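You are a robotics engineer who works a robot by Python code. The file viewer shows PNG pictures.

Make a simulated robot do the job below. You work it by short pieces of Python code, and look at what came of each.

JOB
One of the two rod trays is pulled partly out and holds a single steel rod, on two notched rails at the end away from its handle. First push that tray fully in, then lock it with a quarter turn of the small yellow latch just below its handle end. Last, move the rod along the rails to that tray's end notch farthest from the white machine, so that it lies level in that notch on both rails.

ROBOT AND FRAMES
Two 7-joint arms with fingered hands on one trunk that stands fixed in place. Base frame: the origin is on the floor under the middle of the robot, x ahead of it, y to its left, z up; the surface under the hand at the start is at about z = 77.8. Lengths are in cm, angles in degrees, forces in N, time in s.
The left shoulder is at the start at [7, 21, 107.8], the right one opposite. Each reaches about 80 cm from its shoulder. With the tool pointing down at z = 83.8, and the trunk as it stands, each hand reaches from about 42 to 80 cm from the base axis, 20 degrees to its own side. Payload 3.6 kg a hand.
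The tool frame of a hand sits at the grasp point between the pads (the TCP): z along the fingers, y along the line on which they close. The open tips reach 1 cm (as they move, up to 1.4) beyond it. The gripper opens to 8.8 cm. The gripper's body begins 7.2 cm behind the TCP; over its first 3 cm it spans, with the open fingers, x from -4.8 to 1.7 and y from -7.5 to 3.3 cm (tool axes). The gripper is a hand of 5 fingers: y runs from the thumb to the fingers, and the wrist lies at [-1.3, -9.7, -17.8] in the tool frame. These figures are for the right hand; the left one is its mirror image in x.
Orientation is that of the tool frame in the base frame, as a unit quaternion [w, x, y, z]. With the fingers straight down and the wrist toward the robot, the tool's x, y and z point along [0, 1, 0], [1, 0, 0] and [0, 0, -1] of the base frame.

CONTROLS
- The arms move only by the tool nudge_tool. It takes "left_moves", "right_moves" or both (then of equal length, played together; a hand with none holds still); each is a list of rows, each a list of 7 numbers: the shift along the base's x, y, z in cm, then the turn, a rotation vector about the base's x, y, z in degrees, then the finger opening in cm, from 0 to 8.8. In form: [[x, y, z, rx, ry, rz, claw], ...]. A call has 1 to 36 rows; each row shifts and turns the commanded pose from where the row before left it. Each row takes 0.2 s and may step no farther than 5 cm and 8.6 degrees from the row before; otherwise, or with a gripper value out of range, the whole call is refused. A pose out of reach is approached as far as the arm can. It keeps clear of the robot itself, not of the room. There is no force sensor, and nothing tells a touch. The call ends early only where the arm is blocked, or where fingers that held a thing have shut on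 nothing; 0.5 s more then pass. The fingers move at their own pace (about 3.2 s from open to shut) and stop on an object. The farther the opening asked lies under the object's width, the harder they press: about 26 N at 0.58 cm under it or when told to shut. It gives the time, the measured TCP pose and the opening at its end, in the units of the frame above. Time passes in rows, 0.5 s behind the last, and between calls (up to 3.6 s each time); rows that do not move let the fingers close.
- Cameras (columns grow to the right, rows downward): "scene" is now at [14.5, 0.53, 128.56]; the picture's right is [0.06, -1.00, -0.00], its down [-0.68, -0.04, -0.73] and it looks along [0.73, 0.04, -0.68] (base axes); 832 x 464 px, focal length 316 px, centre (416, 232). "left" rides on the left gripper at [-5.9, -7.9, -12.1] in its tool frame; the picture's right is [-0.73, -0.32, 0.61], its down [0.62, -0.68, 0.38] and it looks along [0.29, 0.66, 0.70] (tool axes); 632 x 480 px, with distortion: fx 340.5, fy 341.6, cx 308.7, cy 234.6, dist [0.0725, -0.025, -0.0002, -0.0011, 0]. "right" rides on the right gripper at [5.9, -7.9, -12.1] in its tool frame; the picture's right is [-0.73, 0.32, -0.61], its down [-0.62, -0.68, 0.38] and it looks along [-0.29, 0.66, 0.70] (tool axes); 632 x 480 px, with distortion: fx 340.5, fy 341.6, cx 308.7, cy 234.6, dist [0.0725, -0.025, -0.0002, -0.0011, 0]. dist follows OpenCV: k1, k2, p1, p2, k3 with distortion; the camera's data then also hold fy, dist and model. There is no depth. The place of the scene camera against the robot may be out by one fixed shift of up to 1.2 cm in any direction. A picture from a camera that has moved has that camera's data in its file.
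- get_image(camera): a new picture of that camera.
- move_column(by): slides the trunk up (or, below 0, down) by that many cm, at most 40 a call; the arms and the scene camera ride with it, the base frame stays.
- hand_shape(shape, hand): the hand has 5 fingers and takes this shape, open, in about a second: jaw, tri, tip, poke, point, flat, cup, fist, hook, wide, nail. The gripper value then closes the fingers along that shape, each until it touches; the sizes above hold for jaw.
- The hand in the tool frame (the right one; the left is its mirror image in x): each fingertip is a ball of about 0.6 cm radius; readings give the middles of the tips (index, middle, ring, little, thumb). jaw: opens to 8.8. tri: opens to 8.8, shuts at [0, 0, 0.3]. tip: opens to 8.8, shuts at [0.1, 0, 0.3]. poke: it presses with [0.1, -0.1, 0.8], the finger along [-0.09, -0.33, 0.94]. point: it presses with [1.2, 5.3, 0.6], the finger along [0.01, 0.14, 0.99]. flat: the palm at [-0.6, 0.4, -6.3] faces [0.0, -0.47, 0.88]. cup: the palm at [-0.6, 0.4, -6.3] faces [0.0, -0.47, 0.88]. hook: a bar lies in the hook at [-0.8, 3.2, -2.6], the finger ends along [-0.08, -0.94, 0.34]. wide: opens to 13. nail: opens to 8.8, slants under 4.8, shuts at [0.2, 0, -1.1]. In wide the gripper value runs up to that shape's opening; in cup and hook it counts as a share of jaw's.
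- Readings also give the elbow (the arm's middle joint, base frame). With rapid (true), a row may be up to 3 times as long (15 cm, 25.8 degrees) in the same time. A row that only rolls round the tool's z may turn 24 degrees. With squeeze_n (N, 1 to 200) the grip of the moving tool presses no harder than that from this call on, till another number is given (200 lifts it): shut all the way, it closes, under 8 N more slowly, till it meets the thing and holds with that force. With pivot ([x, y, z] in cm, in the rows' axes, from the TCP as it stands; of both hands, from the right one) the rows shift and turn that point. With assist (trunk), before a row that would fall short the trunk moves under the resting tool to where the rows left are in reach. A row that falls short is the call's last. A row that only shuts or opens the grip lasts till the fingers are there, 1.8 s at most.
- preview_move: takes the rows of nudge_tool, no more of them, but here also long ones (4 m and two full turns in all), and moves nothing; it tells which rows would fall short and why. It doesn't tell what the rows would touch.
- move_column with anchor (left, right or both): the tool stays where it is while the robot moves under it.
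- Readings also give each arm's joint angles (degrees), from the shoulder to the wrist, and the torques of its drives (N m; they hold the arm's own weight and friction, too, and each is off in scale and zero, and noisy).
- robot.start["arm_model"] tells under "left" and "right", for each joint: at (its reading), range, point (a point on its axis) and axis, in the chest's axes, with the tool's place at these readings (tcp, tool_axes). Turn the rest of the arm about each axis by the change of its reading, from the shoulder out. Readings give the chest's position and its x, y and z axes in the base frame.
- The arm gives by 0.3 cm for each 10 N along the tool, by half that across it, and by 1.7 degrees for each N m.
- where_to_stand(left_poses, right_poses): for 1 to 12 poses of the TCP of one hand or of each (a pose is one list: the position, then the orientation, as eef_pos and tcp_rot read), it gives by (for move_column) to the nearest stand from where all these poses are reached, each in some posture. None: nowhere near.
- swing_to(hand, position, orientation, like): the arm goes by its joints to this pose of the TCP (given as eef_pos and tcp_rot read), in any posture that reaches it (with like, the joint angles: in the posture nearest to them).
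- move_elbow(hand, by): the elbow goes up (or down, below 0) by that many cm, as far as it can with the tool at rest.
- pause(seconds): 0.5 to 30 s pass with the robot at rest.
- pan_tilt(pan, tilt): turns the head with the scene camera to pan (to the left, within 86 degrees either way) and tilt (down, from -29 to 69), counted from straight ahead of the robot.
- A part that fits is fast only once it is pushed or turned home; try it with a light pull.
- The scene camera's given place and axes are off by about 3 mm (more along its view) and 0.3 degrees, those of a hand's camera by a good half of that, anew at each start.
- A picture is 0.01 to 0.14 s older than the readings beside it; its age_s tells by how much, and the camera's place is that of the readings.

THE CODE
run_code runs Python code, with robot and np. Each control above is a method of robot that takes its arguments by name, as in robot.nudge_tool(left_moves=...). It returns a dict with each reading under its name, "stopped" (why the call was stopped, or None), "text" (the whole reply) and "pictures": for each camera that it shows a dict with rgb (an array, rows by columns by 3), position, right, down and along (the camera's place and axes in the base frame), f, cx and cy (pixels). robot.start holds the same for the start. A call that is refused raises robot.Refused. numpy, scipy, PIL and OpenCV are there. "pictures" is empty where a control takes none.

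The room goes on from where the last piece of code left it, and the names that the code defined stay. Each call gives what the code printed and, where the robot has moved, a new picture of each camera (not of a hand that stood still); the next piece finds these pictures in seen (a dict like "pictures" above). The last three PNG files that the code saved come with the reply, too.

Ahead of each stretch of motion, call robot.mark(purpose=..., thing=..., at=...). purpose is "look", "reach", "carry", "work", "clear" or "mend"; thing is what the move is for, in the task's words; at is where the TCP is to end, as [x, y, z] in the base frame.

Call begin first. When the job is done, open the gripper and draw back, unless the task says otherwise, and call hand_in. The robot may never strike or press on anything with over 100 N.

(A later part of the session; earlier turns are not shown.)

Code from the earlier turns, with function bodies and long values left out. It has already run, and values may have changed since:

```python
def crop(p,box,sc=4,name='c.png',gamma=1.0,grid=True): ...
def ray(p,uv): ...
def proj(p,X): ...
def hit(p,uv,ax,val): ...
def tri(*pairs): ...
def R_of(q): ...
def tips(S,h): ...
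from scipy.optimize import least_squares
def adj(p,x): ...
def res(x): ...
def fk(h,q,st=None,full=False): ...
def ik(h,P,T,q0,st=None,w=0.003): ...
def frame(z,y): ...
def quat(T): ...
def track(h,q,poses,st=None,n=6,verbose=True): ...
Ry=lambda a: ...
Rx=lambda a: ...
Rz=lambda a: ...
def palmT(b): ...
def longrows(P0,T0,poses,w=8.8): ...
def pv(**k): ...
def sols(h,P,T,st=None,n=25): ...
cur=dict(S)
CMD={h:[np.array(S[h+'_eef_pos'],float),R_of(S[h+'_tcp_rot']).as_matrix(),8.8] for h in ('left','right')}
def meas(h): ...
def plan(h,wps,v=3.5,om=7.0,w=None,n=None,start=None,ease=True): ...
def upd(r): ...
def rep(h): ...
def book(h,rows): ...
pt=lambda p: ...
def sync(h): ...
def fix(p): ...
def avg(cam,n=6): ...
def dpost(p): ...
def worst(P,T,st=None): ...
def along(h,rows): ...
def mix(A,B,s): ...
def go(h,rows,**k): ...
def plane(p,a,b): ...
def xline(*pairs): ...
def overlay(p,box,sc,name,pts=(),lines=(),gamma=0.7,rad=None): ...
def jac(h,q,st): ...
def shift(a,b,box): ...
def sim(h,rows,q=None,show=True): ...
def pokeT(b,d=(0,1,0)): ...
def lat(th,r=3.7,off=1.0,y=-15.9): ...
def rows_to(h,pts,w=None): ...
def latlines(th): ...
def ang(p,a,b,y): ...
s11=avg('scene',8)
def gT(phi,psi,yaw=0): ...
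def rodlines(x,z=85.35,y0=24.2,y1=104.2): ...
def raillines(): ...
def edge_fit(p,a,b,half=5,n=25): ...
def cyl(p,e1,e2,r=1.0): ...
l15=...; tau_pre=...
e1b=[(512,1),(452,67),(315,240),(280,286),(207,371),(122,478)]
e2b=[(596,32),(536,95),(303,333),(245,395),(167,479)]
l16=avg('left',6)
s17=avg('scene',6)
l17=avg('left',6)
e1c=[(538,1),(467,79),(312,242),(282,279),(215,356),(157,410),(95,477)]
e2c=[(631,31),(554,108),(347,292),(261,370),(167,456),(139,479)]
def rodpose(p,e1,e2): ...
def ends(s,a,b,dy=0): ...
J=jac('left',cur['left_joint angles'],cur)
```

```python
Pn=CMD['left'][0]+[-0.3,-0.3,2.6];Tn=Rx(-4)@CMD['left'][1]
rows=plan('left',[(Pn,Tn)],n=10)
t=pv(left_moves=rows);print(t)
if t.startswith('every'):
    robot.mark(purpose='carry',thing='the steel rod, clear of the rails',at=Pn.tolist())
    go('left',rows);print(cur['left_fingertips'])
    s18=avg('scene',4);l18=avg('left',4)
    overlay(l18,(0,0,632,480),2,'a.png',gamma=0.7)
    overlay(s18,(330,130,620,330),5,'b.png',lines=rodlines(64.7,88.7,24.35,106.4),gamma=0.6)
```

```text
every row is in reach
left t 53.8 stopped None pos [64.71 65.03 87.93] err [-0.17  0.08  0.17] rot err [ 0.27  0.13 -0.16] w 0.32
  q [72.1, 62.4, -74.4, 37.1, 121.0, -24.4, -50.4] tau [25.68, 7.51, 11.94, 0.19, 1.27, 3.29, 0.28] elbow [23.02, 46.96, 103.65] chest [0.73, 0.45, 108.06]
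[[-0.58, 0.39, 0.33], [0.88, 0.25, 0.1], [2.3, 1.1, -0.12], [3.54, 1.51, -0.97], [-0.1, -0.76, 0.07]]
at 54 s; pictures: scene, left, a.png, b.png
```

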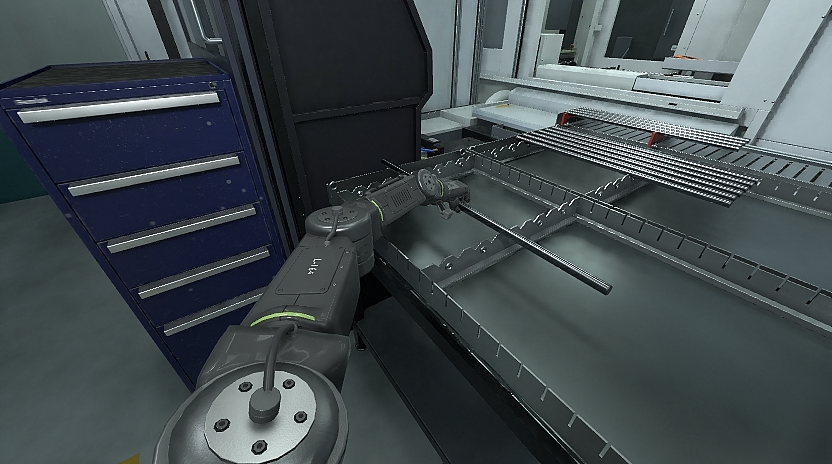

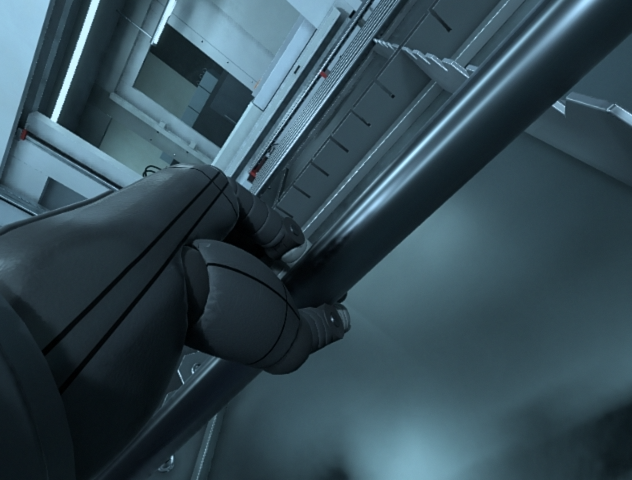

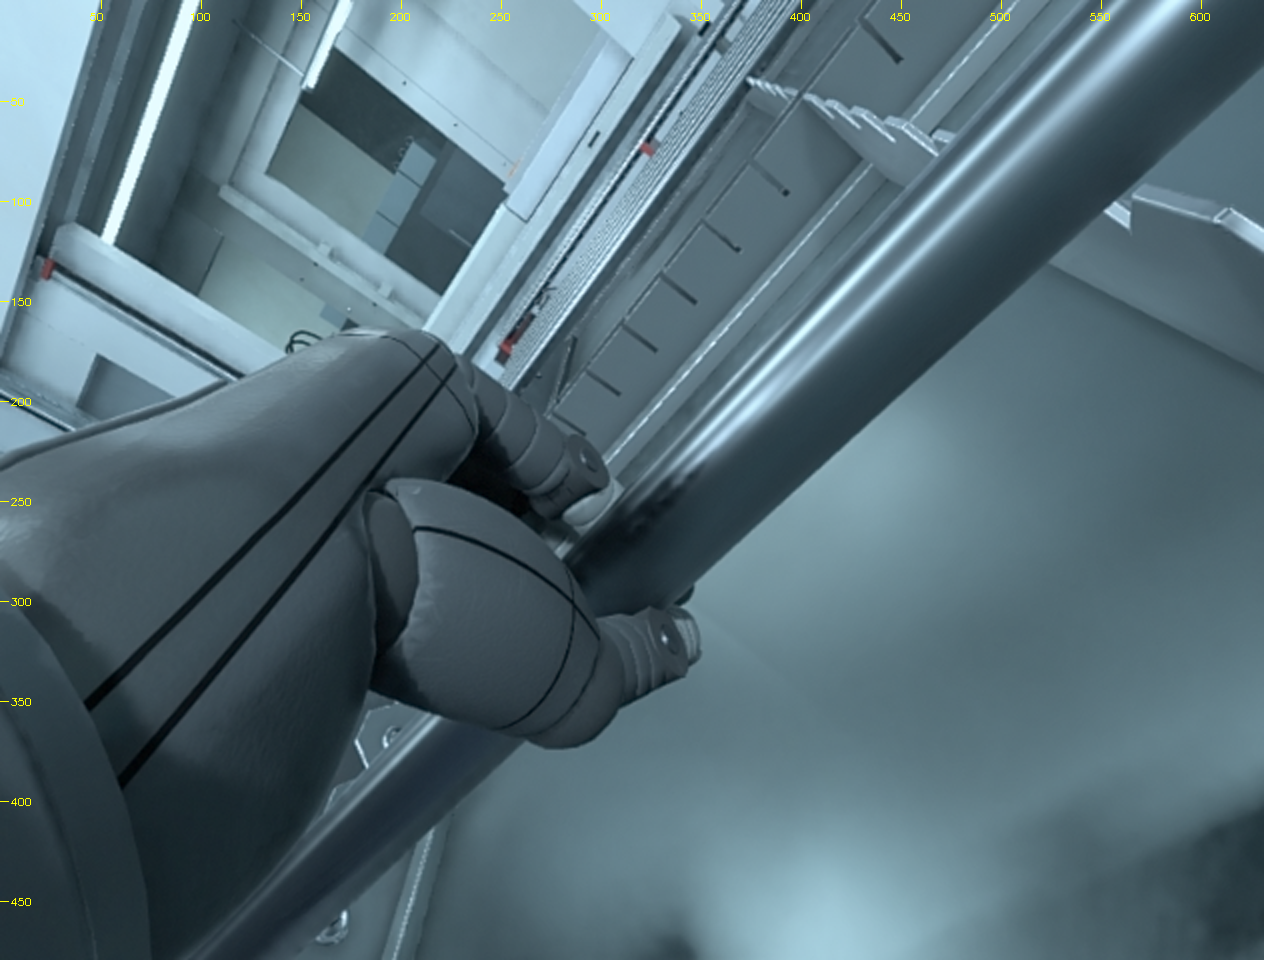

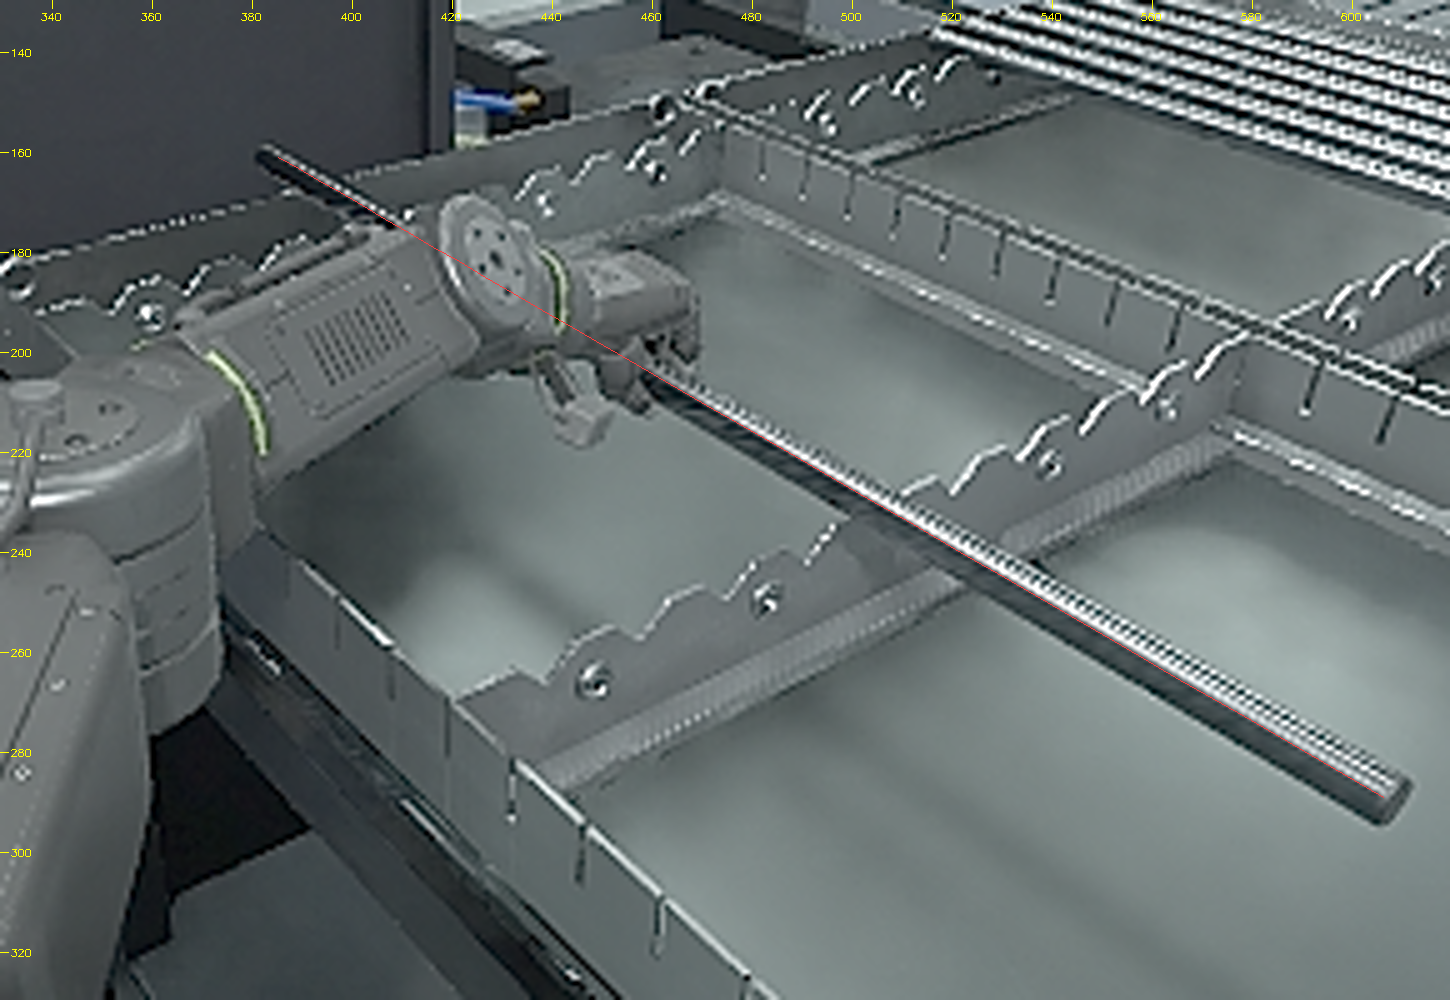

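```python
rc=np.array([0.3,-0.1,-1.15])
def rodfit(s,a,b,off=np.zeros(3)):
    P,T=meas('left');C=P+T@rc+off
    def f(v):
        d=np.array([v[3],1,v[4]]);d/=np.linalg.norm(d)
        return np.concatenate([proj(s,v[:3]-41.06*d)-a,proj(s,v[:3]+41.06*d)-b,(v[:3]-C)/0.3*0.5])
    v=least_squares(f,np.r_[C,0,0]).x
    print('centre',v[:3],'from hand',v[:3]-C,'yaw %.2f tilt %.2f'%(-np.degrees(v[3]),np.degrees(v[4])));return v
v=rodfit(s18,(607.5,289.5),(382.3,159.7))
print('notch1 here',hit(s18,(439,265.3),2,83.25),' at rest yaw',-np.degrees((65.18-64.93)/82))
yawc=np.clip(np.degrees(v[3])-0.15,-2,2)
Pc,Tc=CMD['left'][:2];Cc=Pc+Tc@rc
Tn=Rz(yawc)@Ry(14)@Tc
Cn=Cc+[47.75-v[0],0.1,-0.5];Pn=Cn-Tn@rc
rows=plan('left',[(Pn,Tn)],n=20)
k=np.sin(np.linspace(0,np.pi,22)[1:-1]);k/=k.sum();tot=np.array(rows)[:,:6].sum(0)
rows=[[*map(float,tot*a),0.0] for a in k]
t=pv(left_moves=rows);print(t,Pn,yawc);o=sim('left',rows,show=False);print(o[-1][0],o[-1][2][3])
if t.startswith('every') and abs(v[0]-64.5)<1:
    robot.mark(purpose='carry',thing='the steel rod to the end notch farthest from the white machine',at=Pn.tolist())
    go('left',rows);print(cur['left_fingertips'])
    s19=avg('scene',6);l19=avg('left',4)
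    overlay(l19,(0,0,632,480),2,'a.png',gamma=0.7)
    overlay(s19,(300,140,620,400),4,'b.png',lines=rodlines(47.75,88.5,24.35,106.4),gamma=0.6)
```

```text
centre [64.14 65.17 89.05] from hand [0.04 0.06 0.09] yaw 0.91 tilt 0.53
notch1 here [47.7  53.07 83.25]  at rest yaw -0.17468225461305587
every row is in reach [48.22 65.05 87.14] -1.0618080567866712
[ 74.66  93.67 -85.69  77.79 100.69 -29.66 -22.62] [  8.39  52.28 107.79]
left t 58.8 stopped None pos [47.95 65.06 87.12] err [-0.27  0.01 -0.02] rot err [-0.34  0.13  0.16] w 0.28
  q [71.9, 94.1, -83.3, 78.0, 101.3, -29.5, -22.7] tau [14.91, 7.33, 17.02, -2.83, 0.5, 3.55, 0.18] elbow [7.78, 51.87, 108.29] chest [0.55, 0.45, 108.21]
[[-0.54, 0.53, 0.29], [0.88, 0.25, 0.1], [2.3, 1.1, -0.12], [3.6, 1.68, -0.98], [-0.1, -0.76, 0.07]]
at 59 s; pictures: scene, left, a.png, b.png
```

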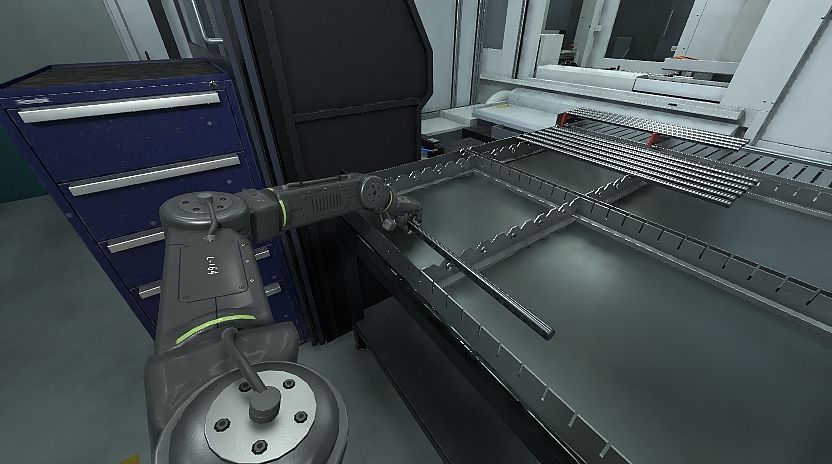

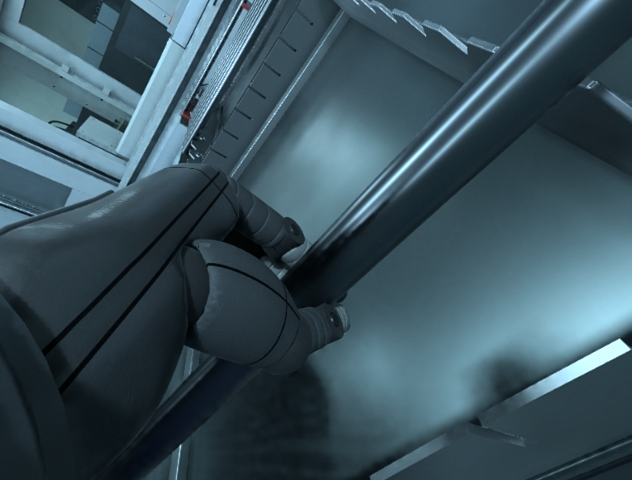

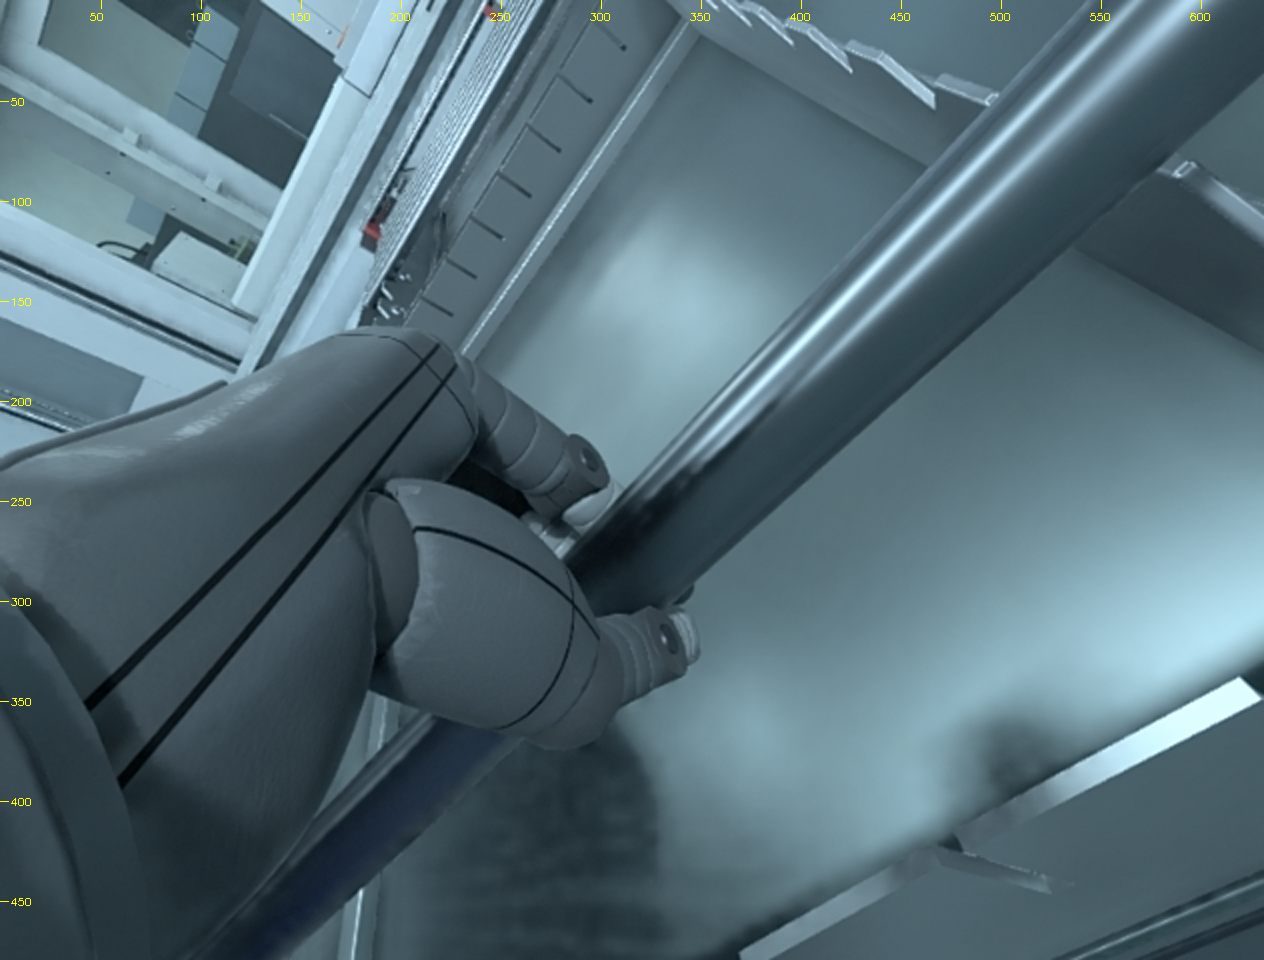

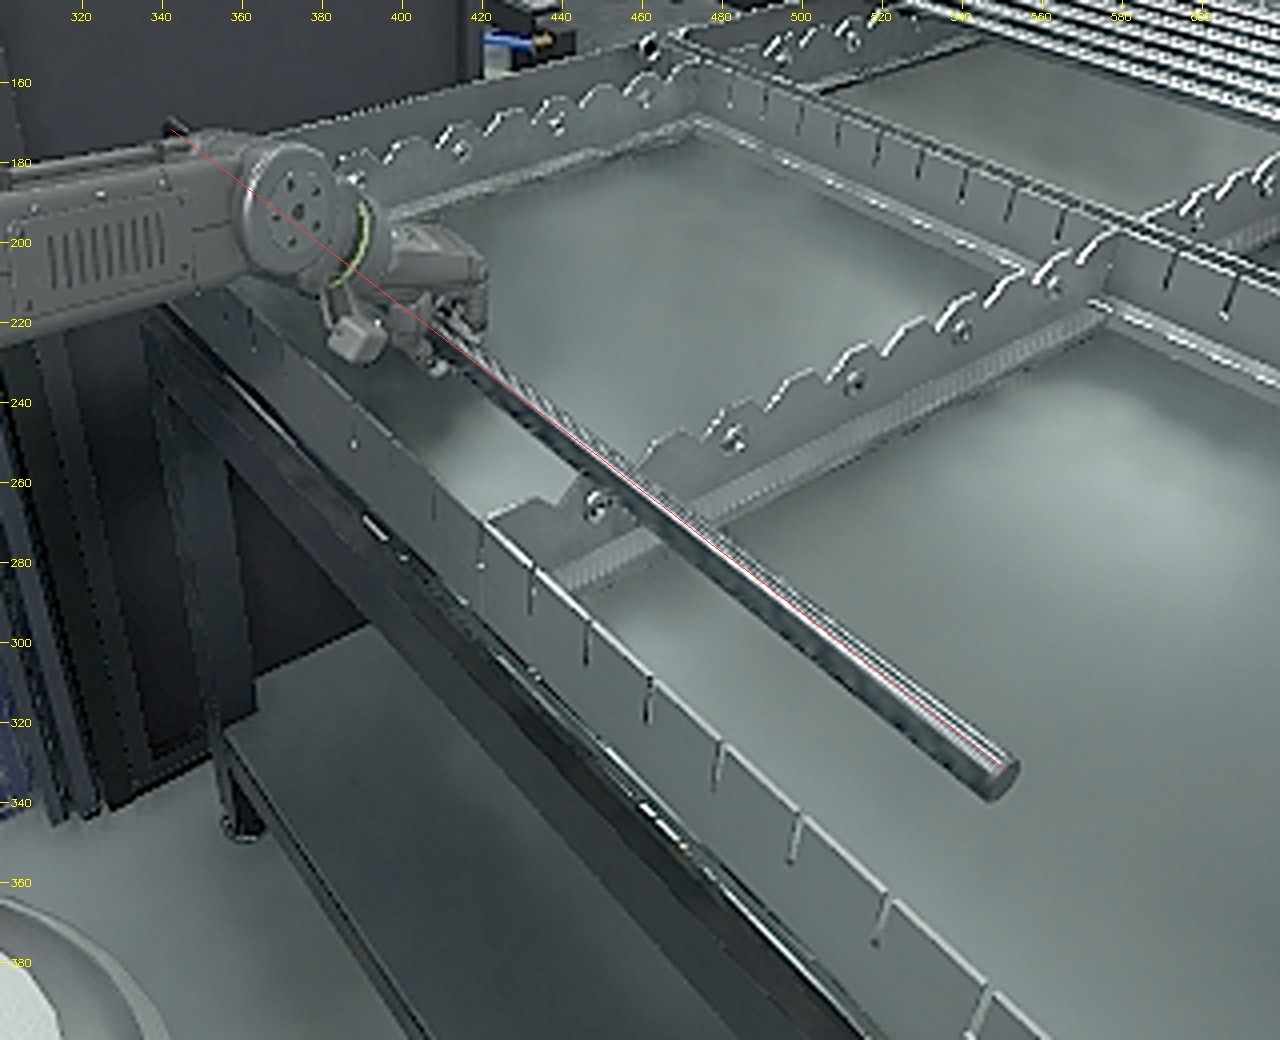

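```python
v=rodfit(s19,(550,334.5),(342.8,171.5))
e1d=[(541,1),(498,46),(463,82),(312,242),(282,279),(215,357),(157,411),(95,477)]
e2d=[(631,35),(577,85),(537,122),(347,292),(261,371),(136,479)]
c,ax,m=rodpose(l19,e1d,e2d)
print('notch1 near edge',hit(l19,(590,88),2,84.9),'tooth1 far edge',hit(l19,(494,52),2,84.9),'notch2 far edge',hit(l19,(467,42),2,84.9),'notch 2 bottom',hit(l19,(467,53),2,83.15))
print('wall inner',hit(l19,(372,477),2,84.9),hit(l19,(620,339),2,84.9))
crop(s19,(325,155,375,195),16,'a.png',0.6)
```

```text
centre [47.67 65.29 88.39] from hand [0.06 0.13 0.13] yaw -0.29 tilt 0.31
hand cam: at 53 [47.16 52.9  88.76] at 65 [47.72 65.   88.34] at 99.6 [49.33 99.6  87.12] tilt -2.0 yaw -2.6
notch1 near edge [49.01 52.89 84.9 ] tooth1 far edge [54.7 52.9 84.9] notch2 far edge [57.15 52.91 84.9 ] notch 2 bottom [59.25 52.78 83.15]
wall inner [42.06 66.62 84.9 ] [42.11 57.73 84.9 ]
at 59 s; pictures: a.png
```

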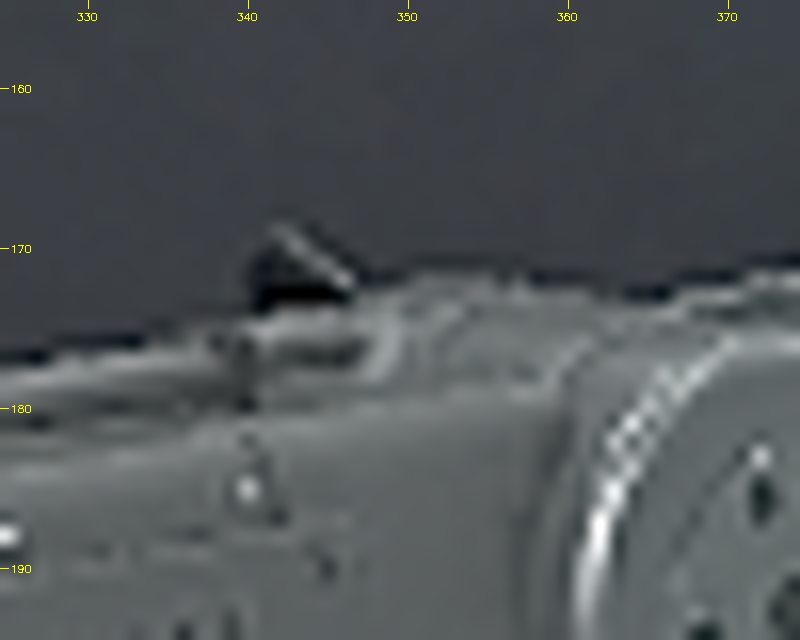

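```python
tau_load=np.array(cur['left_joint torques'])
k=np.array([0.2,0.4,0.55,0.6,0.55,0.45,0.35,0.25,0.2,0.15,0.1]);print(k.sum())
rows=[[0,-0.0,-float(a),float(-0.3*a/k.sum()),0,0,0.0] for a in k]
robot.mark(purpose='carry',thing='set the steel rod into the end notch',at=along('left',rows)[-1][0].tolist())
go('left',rows);print(cur['left_fingertips'])
J=jac('left',cur['left_joint angles'],cur);print('load change',np.linalg.lstsq(J.T,np.array(cur['left_joint torques'])-tau_load,rcond=None)[0])
s20=avg('scene',6);l20=avg('left',4)
overlay(l20,(0,0,632,480),2,'a.png',lines=rodlines(47.3,84.7),gamma=0.7)
overlay(s20,(300,140,620,400),4,'b.png',lines=rodlines(47.75,84.75,24.35,106.4),gamma=0.6)
```

```text
3.8000000000000003
left t 61.7 stopped None pos [47.94 65.1  83.6 ] err [-0.28  0.05  0.26] rot err [0.04 0.05 0.16] w 0.3
  q [68.5, 92.3, -86.6, 76.2, 106.3, -23.1, -26.5] tau [14.92, 7.62, 16.26, -3.12, 0.49, 3.48, 0.15] elbow [8.66, 51.74, 107.63] chest [0.51, 0.42, 108.21]
[[-0.55, 0.39, 0.28], [0.88, 0.25, 0.1], [2.3, 1.1, -0.12], [3.6, 1.68, -0.98], [-0.1, -0.76, 0.07]]
load change [-0.28  0.62 -0.75]
at 62 s; pictures: scene, left, a.png, b.png
```

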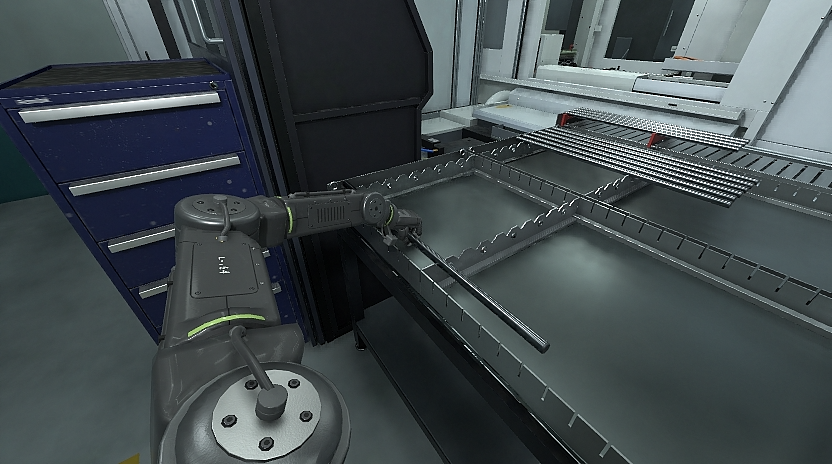

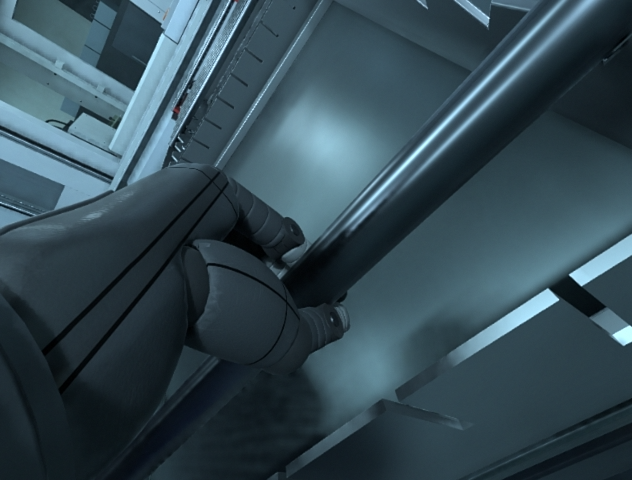

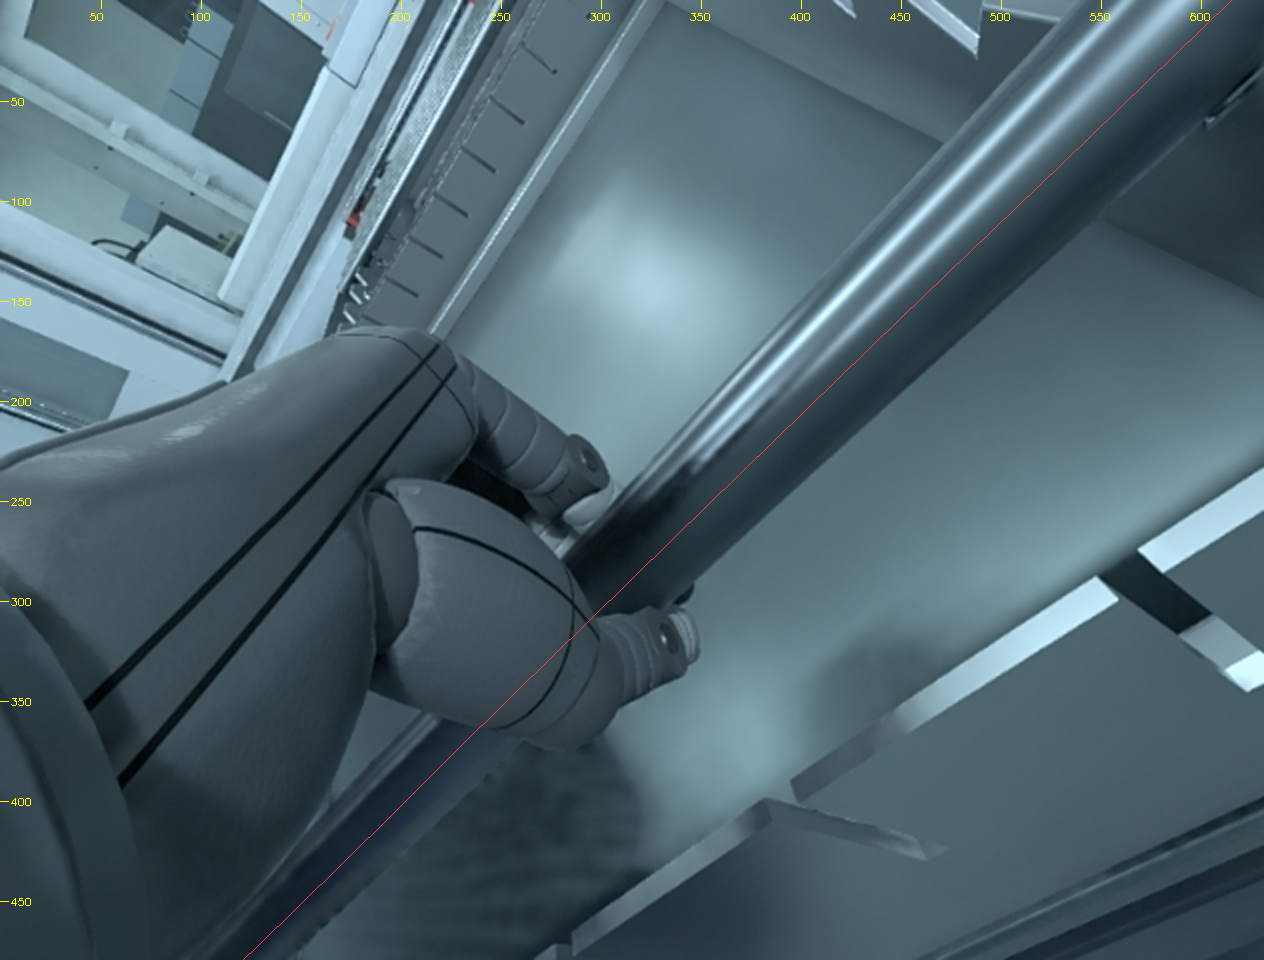

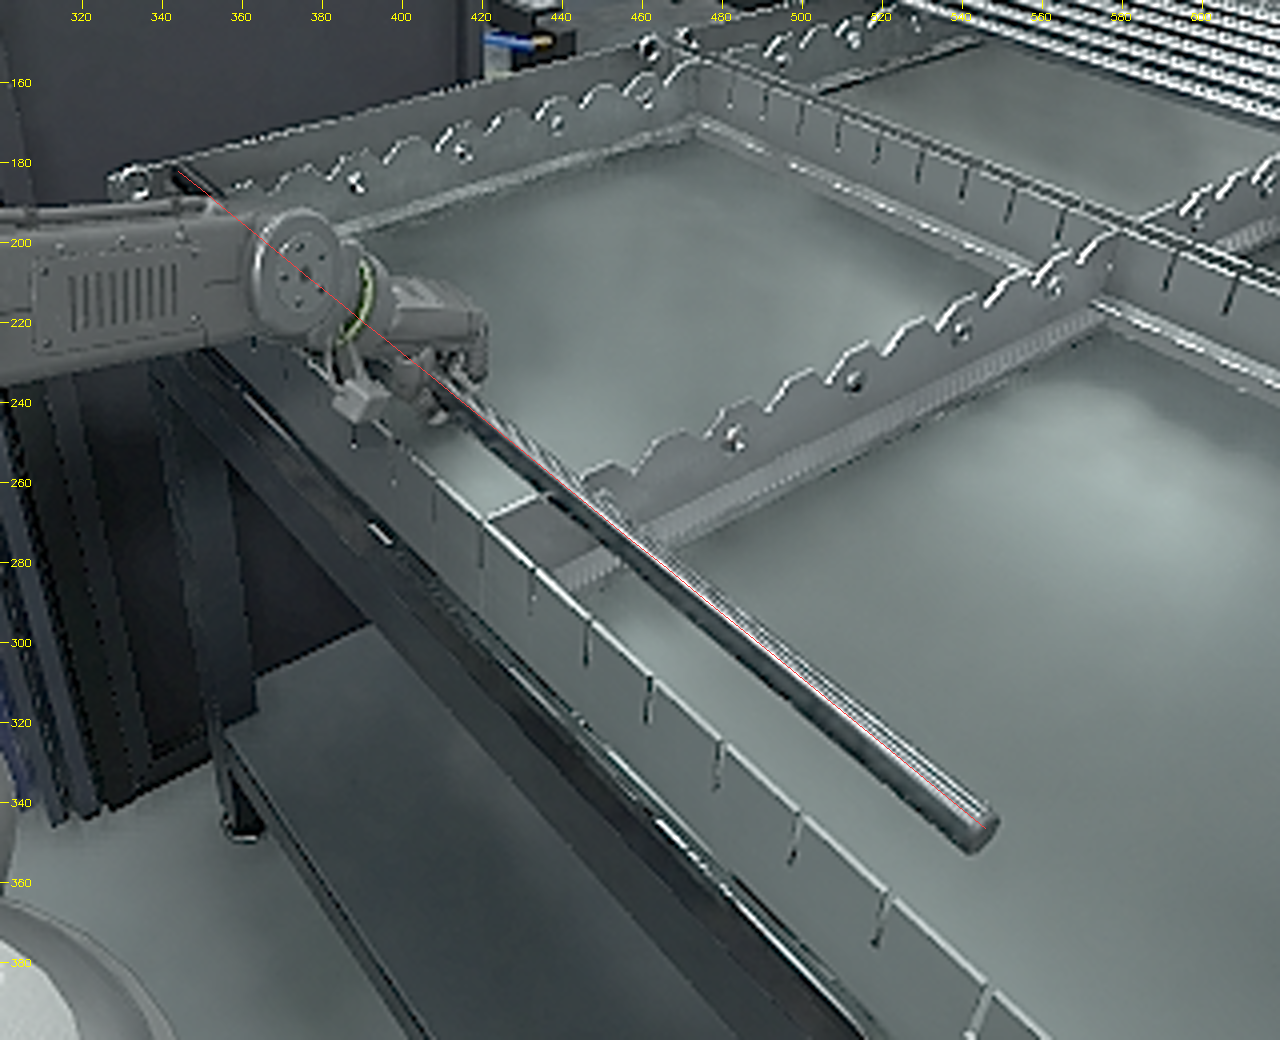

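```python
rows=[[0,0,-0.2,0,0,0,0.0]]*3
robot.mark(purpose='carry',thing='seat the steel rod in the end notch',at=along('left',rows)[-1][0].tolist())
go('left',rows);print(cur['left_fingertips'])
J=jac('left',cur['left_joint angles'],cur);print('load change',np.linalg.lstsq(J.T,np.array(cur['left_joint torques'])-tau_load,rcond=None)[0])
```

```text
left t 62.5 stopped None pos [47.9  65.21 83.33] err [-0.32  0.16  0.59] rot err [ 0.19 -0.3   0.39] w 0.31
  q [68.1, 92.0, -86.8, 75.7, 107.0, -22.4, -27.1] tau [10.24, 3.95, 11.3, -1.0, 0.56, 1.95, 0.15] elbow [8.86, 51.87, 107.58] chest [0.34, 0.36, 108.11]
[[-0.55, 0.39, 0.28], [0.88, 0.25, 0.1], [2.3, 1.1, -0.12], [3.6, 1.68, -0.98], [0.0, -0.49, 0.1]]
load change [  0.32  -2.66 -12.66]
at 63 s; pictures: scene
```

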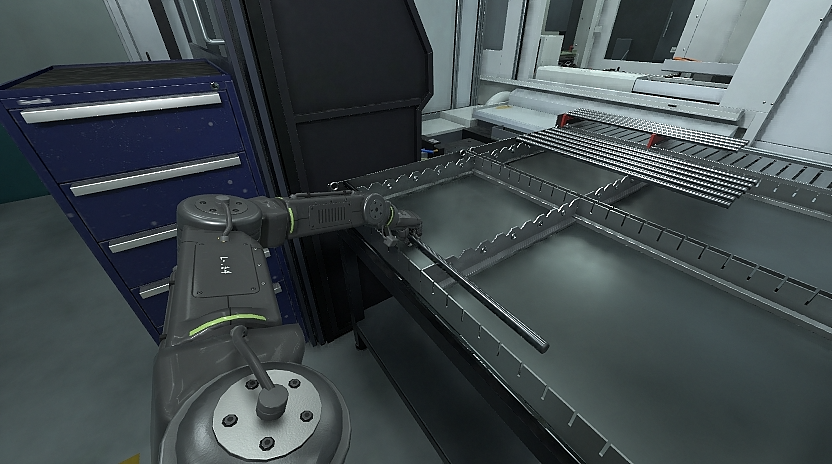

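```python
robot.mark(purpose='clear',thing='let go of the steel rod',at=CMD['left'][0].tolist())
go('left',[[0,0,0,0,0,0,4.2]]);print(cur['left_fingertips'])
print(tips(cur,'left'))
F=tips(cur,'left')
if F[4,0]<47.65-1.9 and F[:4,0].min()>47.65+1.9 and not cur['stopped']:
    Pc,Tc=CMD['left'][:2]
    rows=plan('left',[(Pc+[-0.2,-0.3,5],Tc),(Pc+[0.5,-4,11],Tc),([50,50,101],Tc)],v=3.0)
    for r_,(P,T) in zip(rows,along('left',rows)):
        if P[2]>90.5: r_[6]=8.8
    t=pv(left_moves=rows);print(t,[r_[6] for r_ in rows])
    if t.startswith('every'):
        robot.mark(purpose='clear',thing='draw back from the steel rod',at=[50,50,101])
        go('left',rows)
        s21=avg('scene',8);l21=avg('left',4)
        crop(s21,(300,140,620,400),4,'a.png',0.6)
        overlay(l21,(0,0,632,480),2,'b.png',lines=rodlines(47.3,84.7),gamma=0.7)
```

```text
left t 64.9 stopped None pos [48.   64.97 82.81] err [-0.22 -0.08  0.07] rot err [0.2  0.2  0.27] w 4.13
  q [67.6, 91.1, -87.3, 74.5, 108.9, -22.0, -28.9] tau [5.85, 4.99, 6.25, -2.37, 0.05, 0.66, 0.04] elbow [9.1, 52.11, 107.37] chest [0.07, 0.09, 108.13]
[[-0.42, 2.69, 0.29], [0.93, 2.75, 0.32], [2.22, 2.82, -0.02], [3.56, 2.95, -1.01], [0.04, -2.74, 0.13]]
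[[50.71 64.65 83.01]
 [50.71 65.99 83.22]
 [50.64 67.2  83.78]
 [50.5  68.35 84.99]
 [45.34 64.98 82.13]]
every row is in reach [4.2, 4.2, 4.2, 8.8, 8.8, 8.8, 8.8, 8.8, 8.8, 8.8, 8.8]
left t 67.6 stopped None pos [ 49.92  50.01 101.11] err [-0.08  0.01  0.11] rot err [0.36 0.2  0.29] w 8.76
  q [77.6, 92.5, -62.5, 105.4, 72.5, -59.3, 15.7] tau [6.86, 1.85, 7.3, -1.56, -0.26, 0.5, 0.06] elbow [8.6, 51.86, 109.25] chest [0.07, 0.05, 108.13]
at 68 s; pictures: scene, left, a.png, b.png
```

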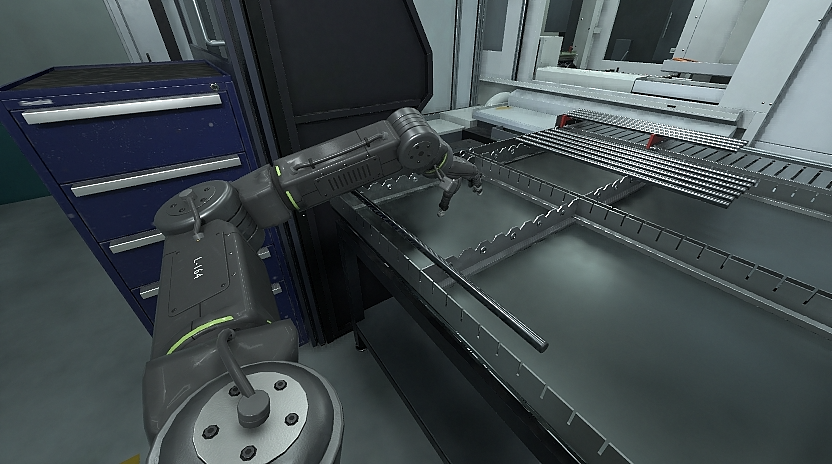

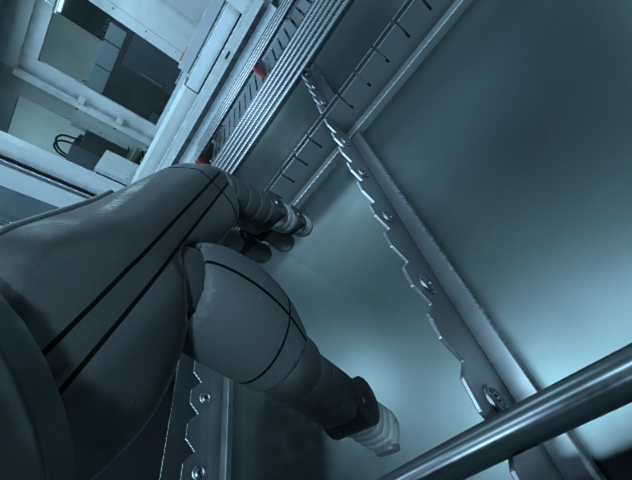

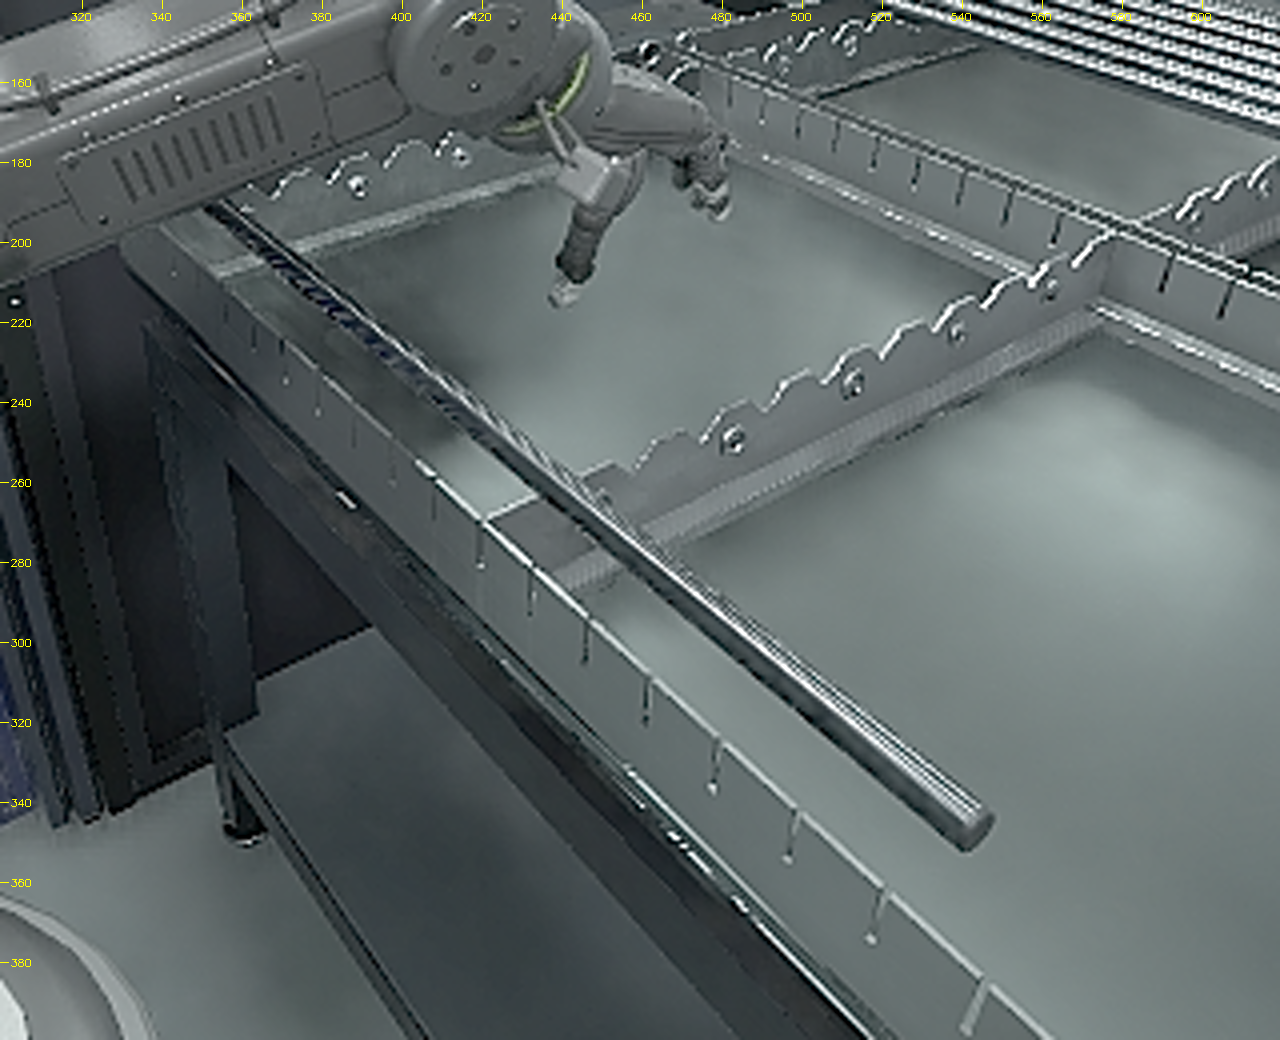

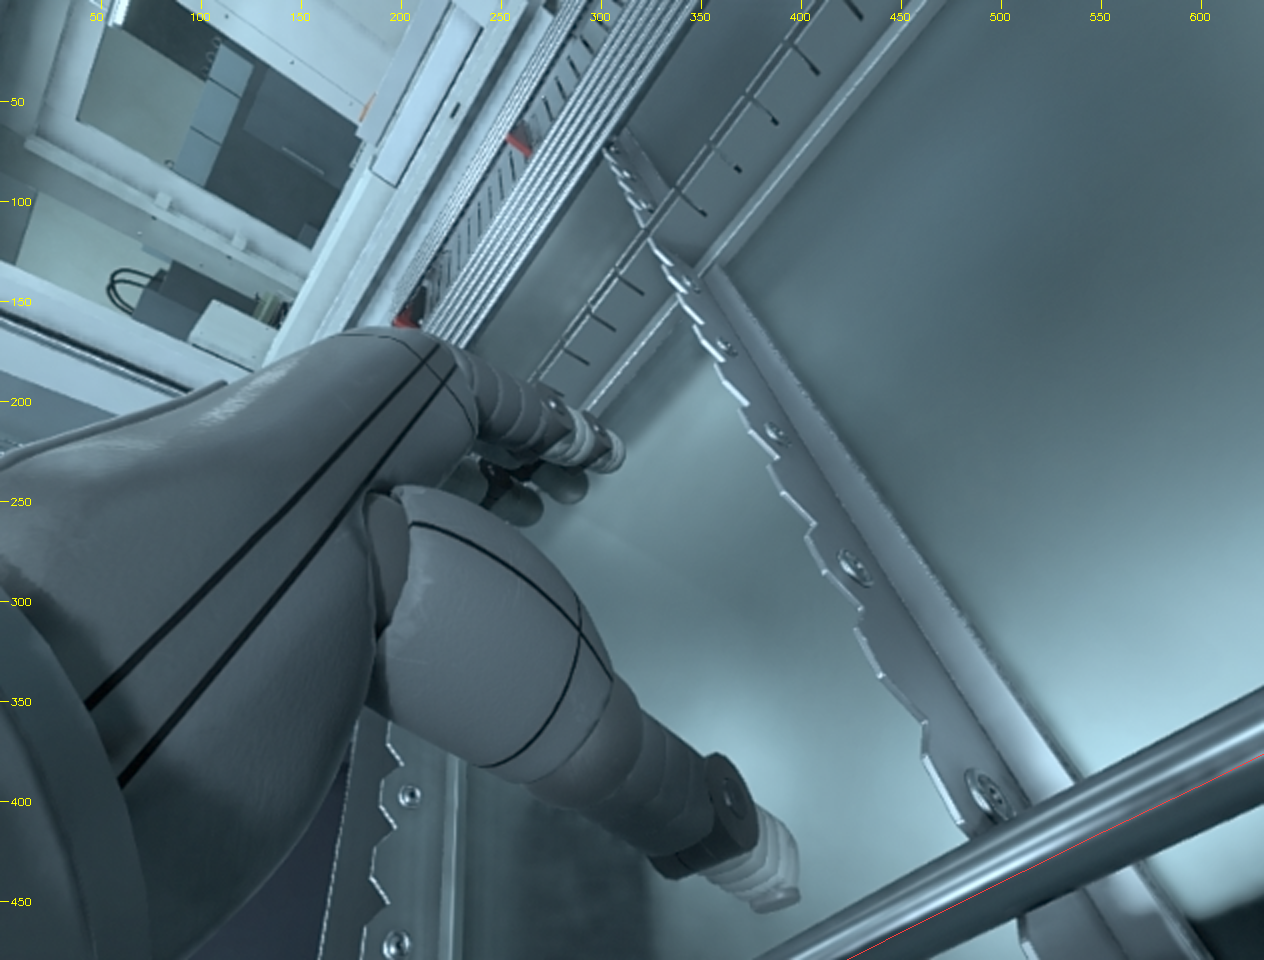

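```python
robot.mark(purpose='clear',thing='open the right hand, clear of the latch',at=CMD['right'][0].tolist())
upd(robot.hand_shape(shape='jaw',hand='right'));rep('right');print(tips(cur,'right'))
s22=avg('scene',8);r22=avg('right',4)
print('rod axis',[hit(s22,uv,2,84.75) for uv in [(543.3,347.3),(440,261.5),(353.3,191)]])
overlay(s22,(335,175,405,230),16,'a.png',lines=rodlines(47.75,84.75,24.35,106.4),pts=[[47.8+5.75*i,99.75,83.25] for i in range(4)],gamma=0.55)
overlay(r22,(130,330,330,480),6,'b.png',lines=latlines(90),gamma=0.55)
print('tray shift since locking, px',shift(s11,s22,(480,310,640,460)),'fixed machine',shift(s11,s22,(480,20,800,120)))
```

```text
right t 68.5 stopped None pos [ 53.82 -25.94  75.01] err [-0.18  0.06  0.01] rot err [0.09 0.12 0.  ] w 7.98
  q [92.0, 48.9, -123.1, 75.0, -57.5, 57.7, -80.3] tau [12.47, 0.23, 4.6, -1.44, 0.12, 0.03, 0.11] elbow [29.01, -42.51, 107.15] chest [0.07, 0.05, 108.13]
[[ 54.22 -28.36  70.84]
 [ 52.7  -28.13  71.24]
 [ 51.29 -28.39  71.59]
 [ 50.08 -29.31  72.71]
 [ 53.94 -23.07  78.74]]
rod axis [array([47.24, 24.26, 84.75]), array([47.55, 52.7 , 84.75]), array([47.55, 98.73, 84.75])]
tray shift since locking, px [-0.07  1.91] fixed machine [0.07 0.43]
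at 69 s; pictures: scene, right, a.png, b.png
```

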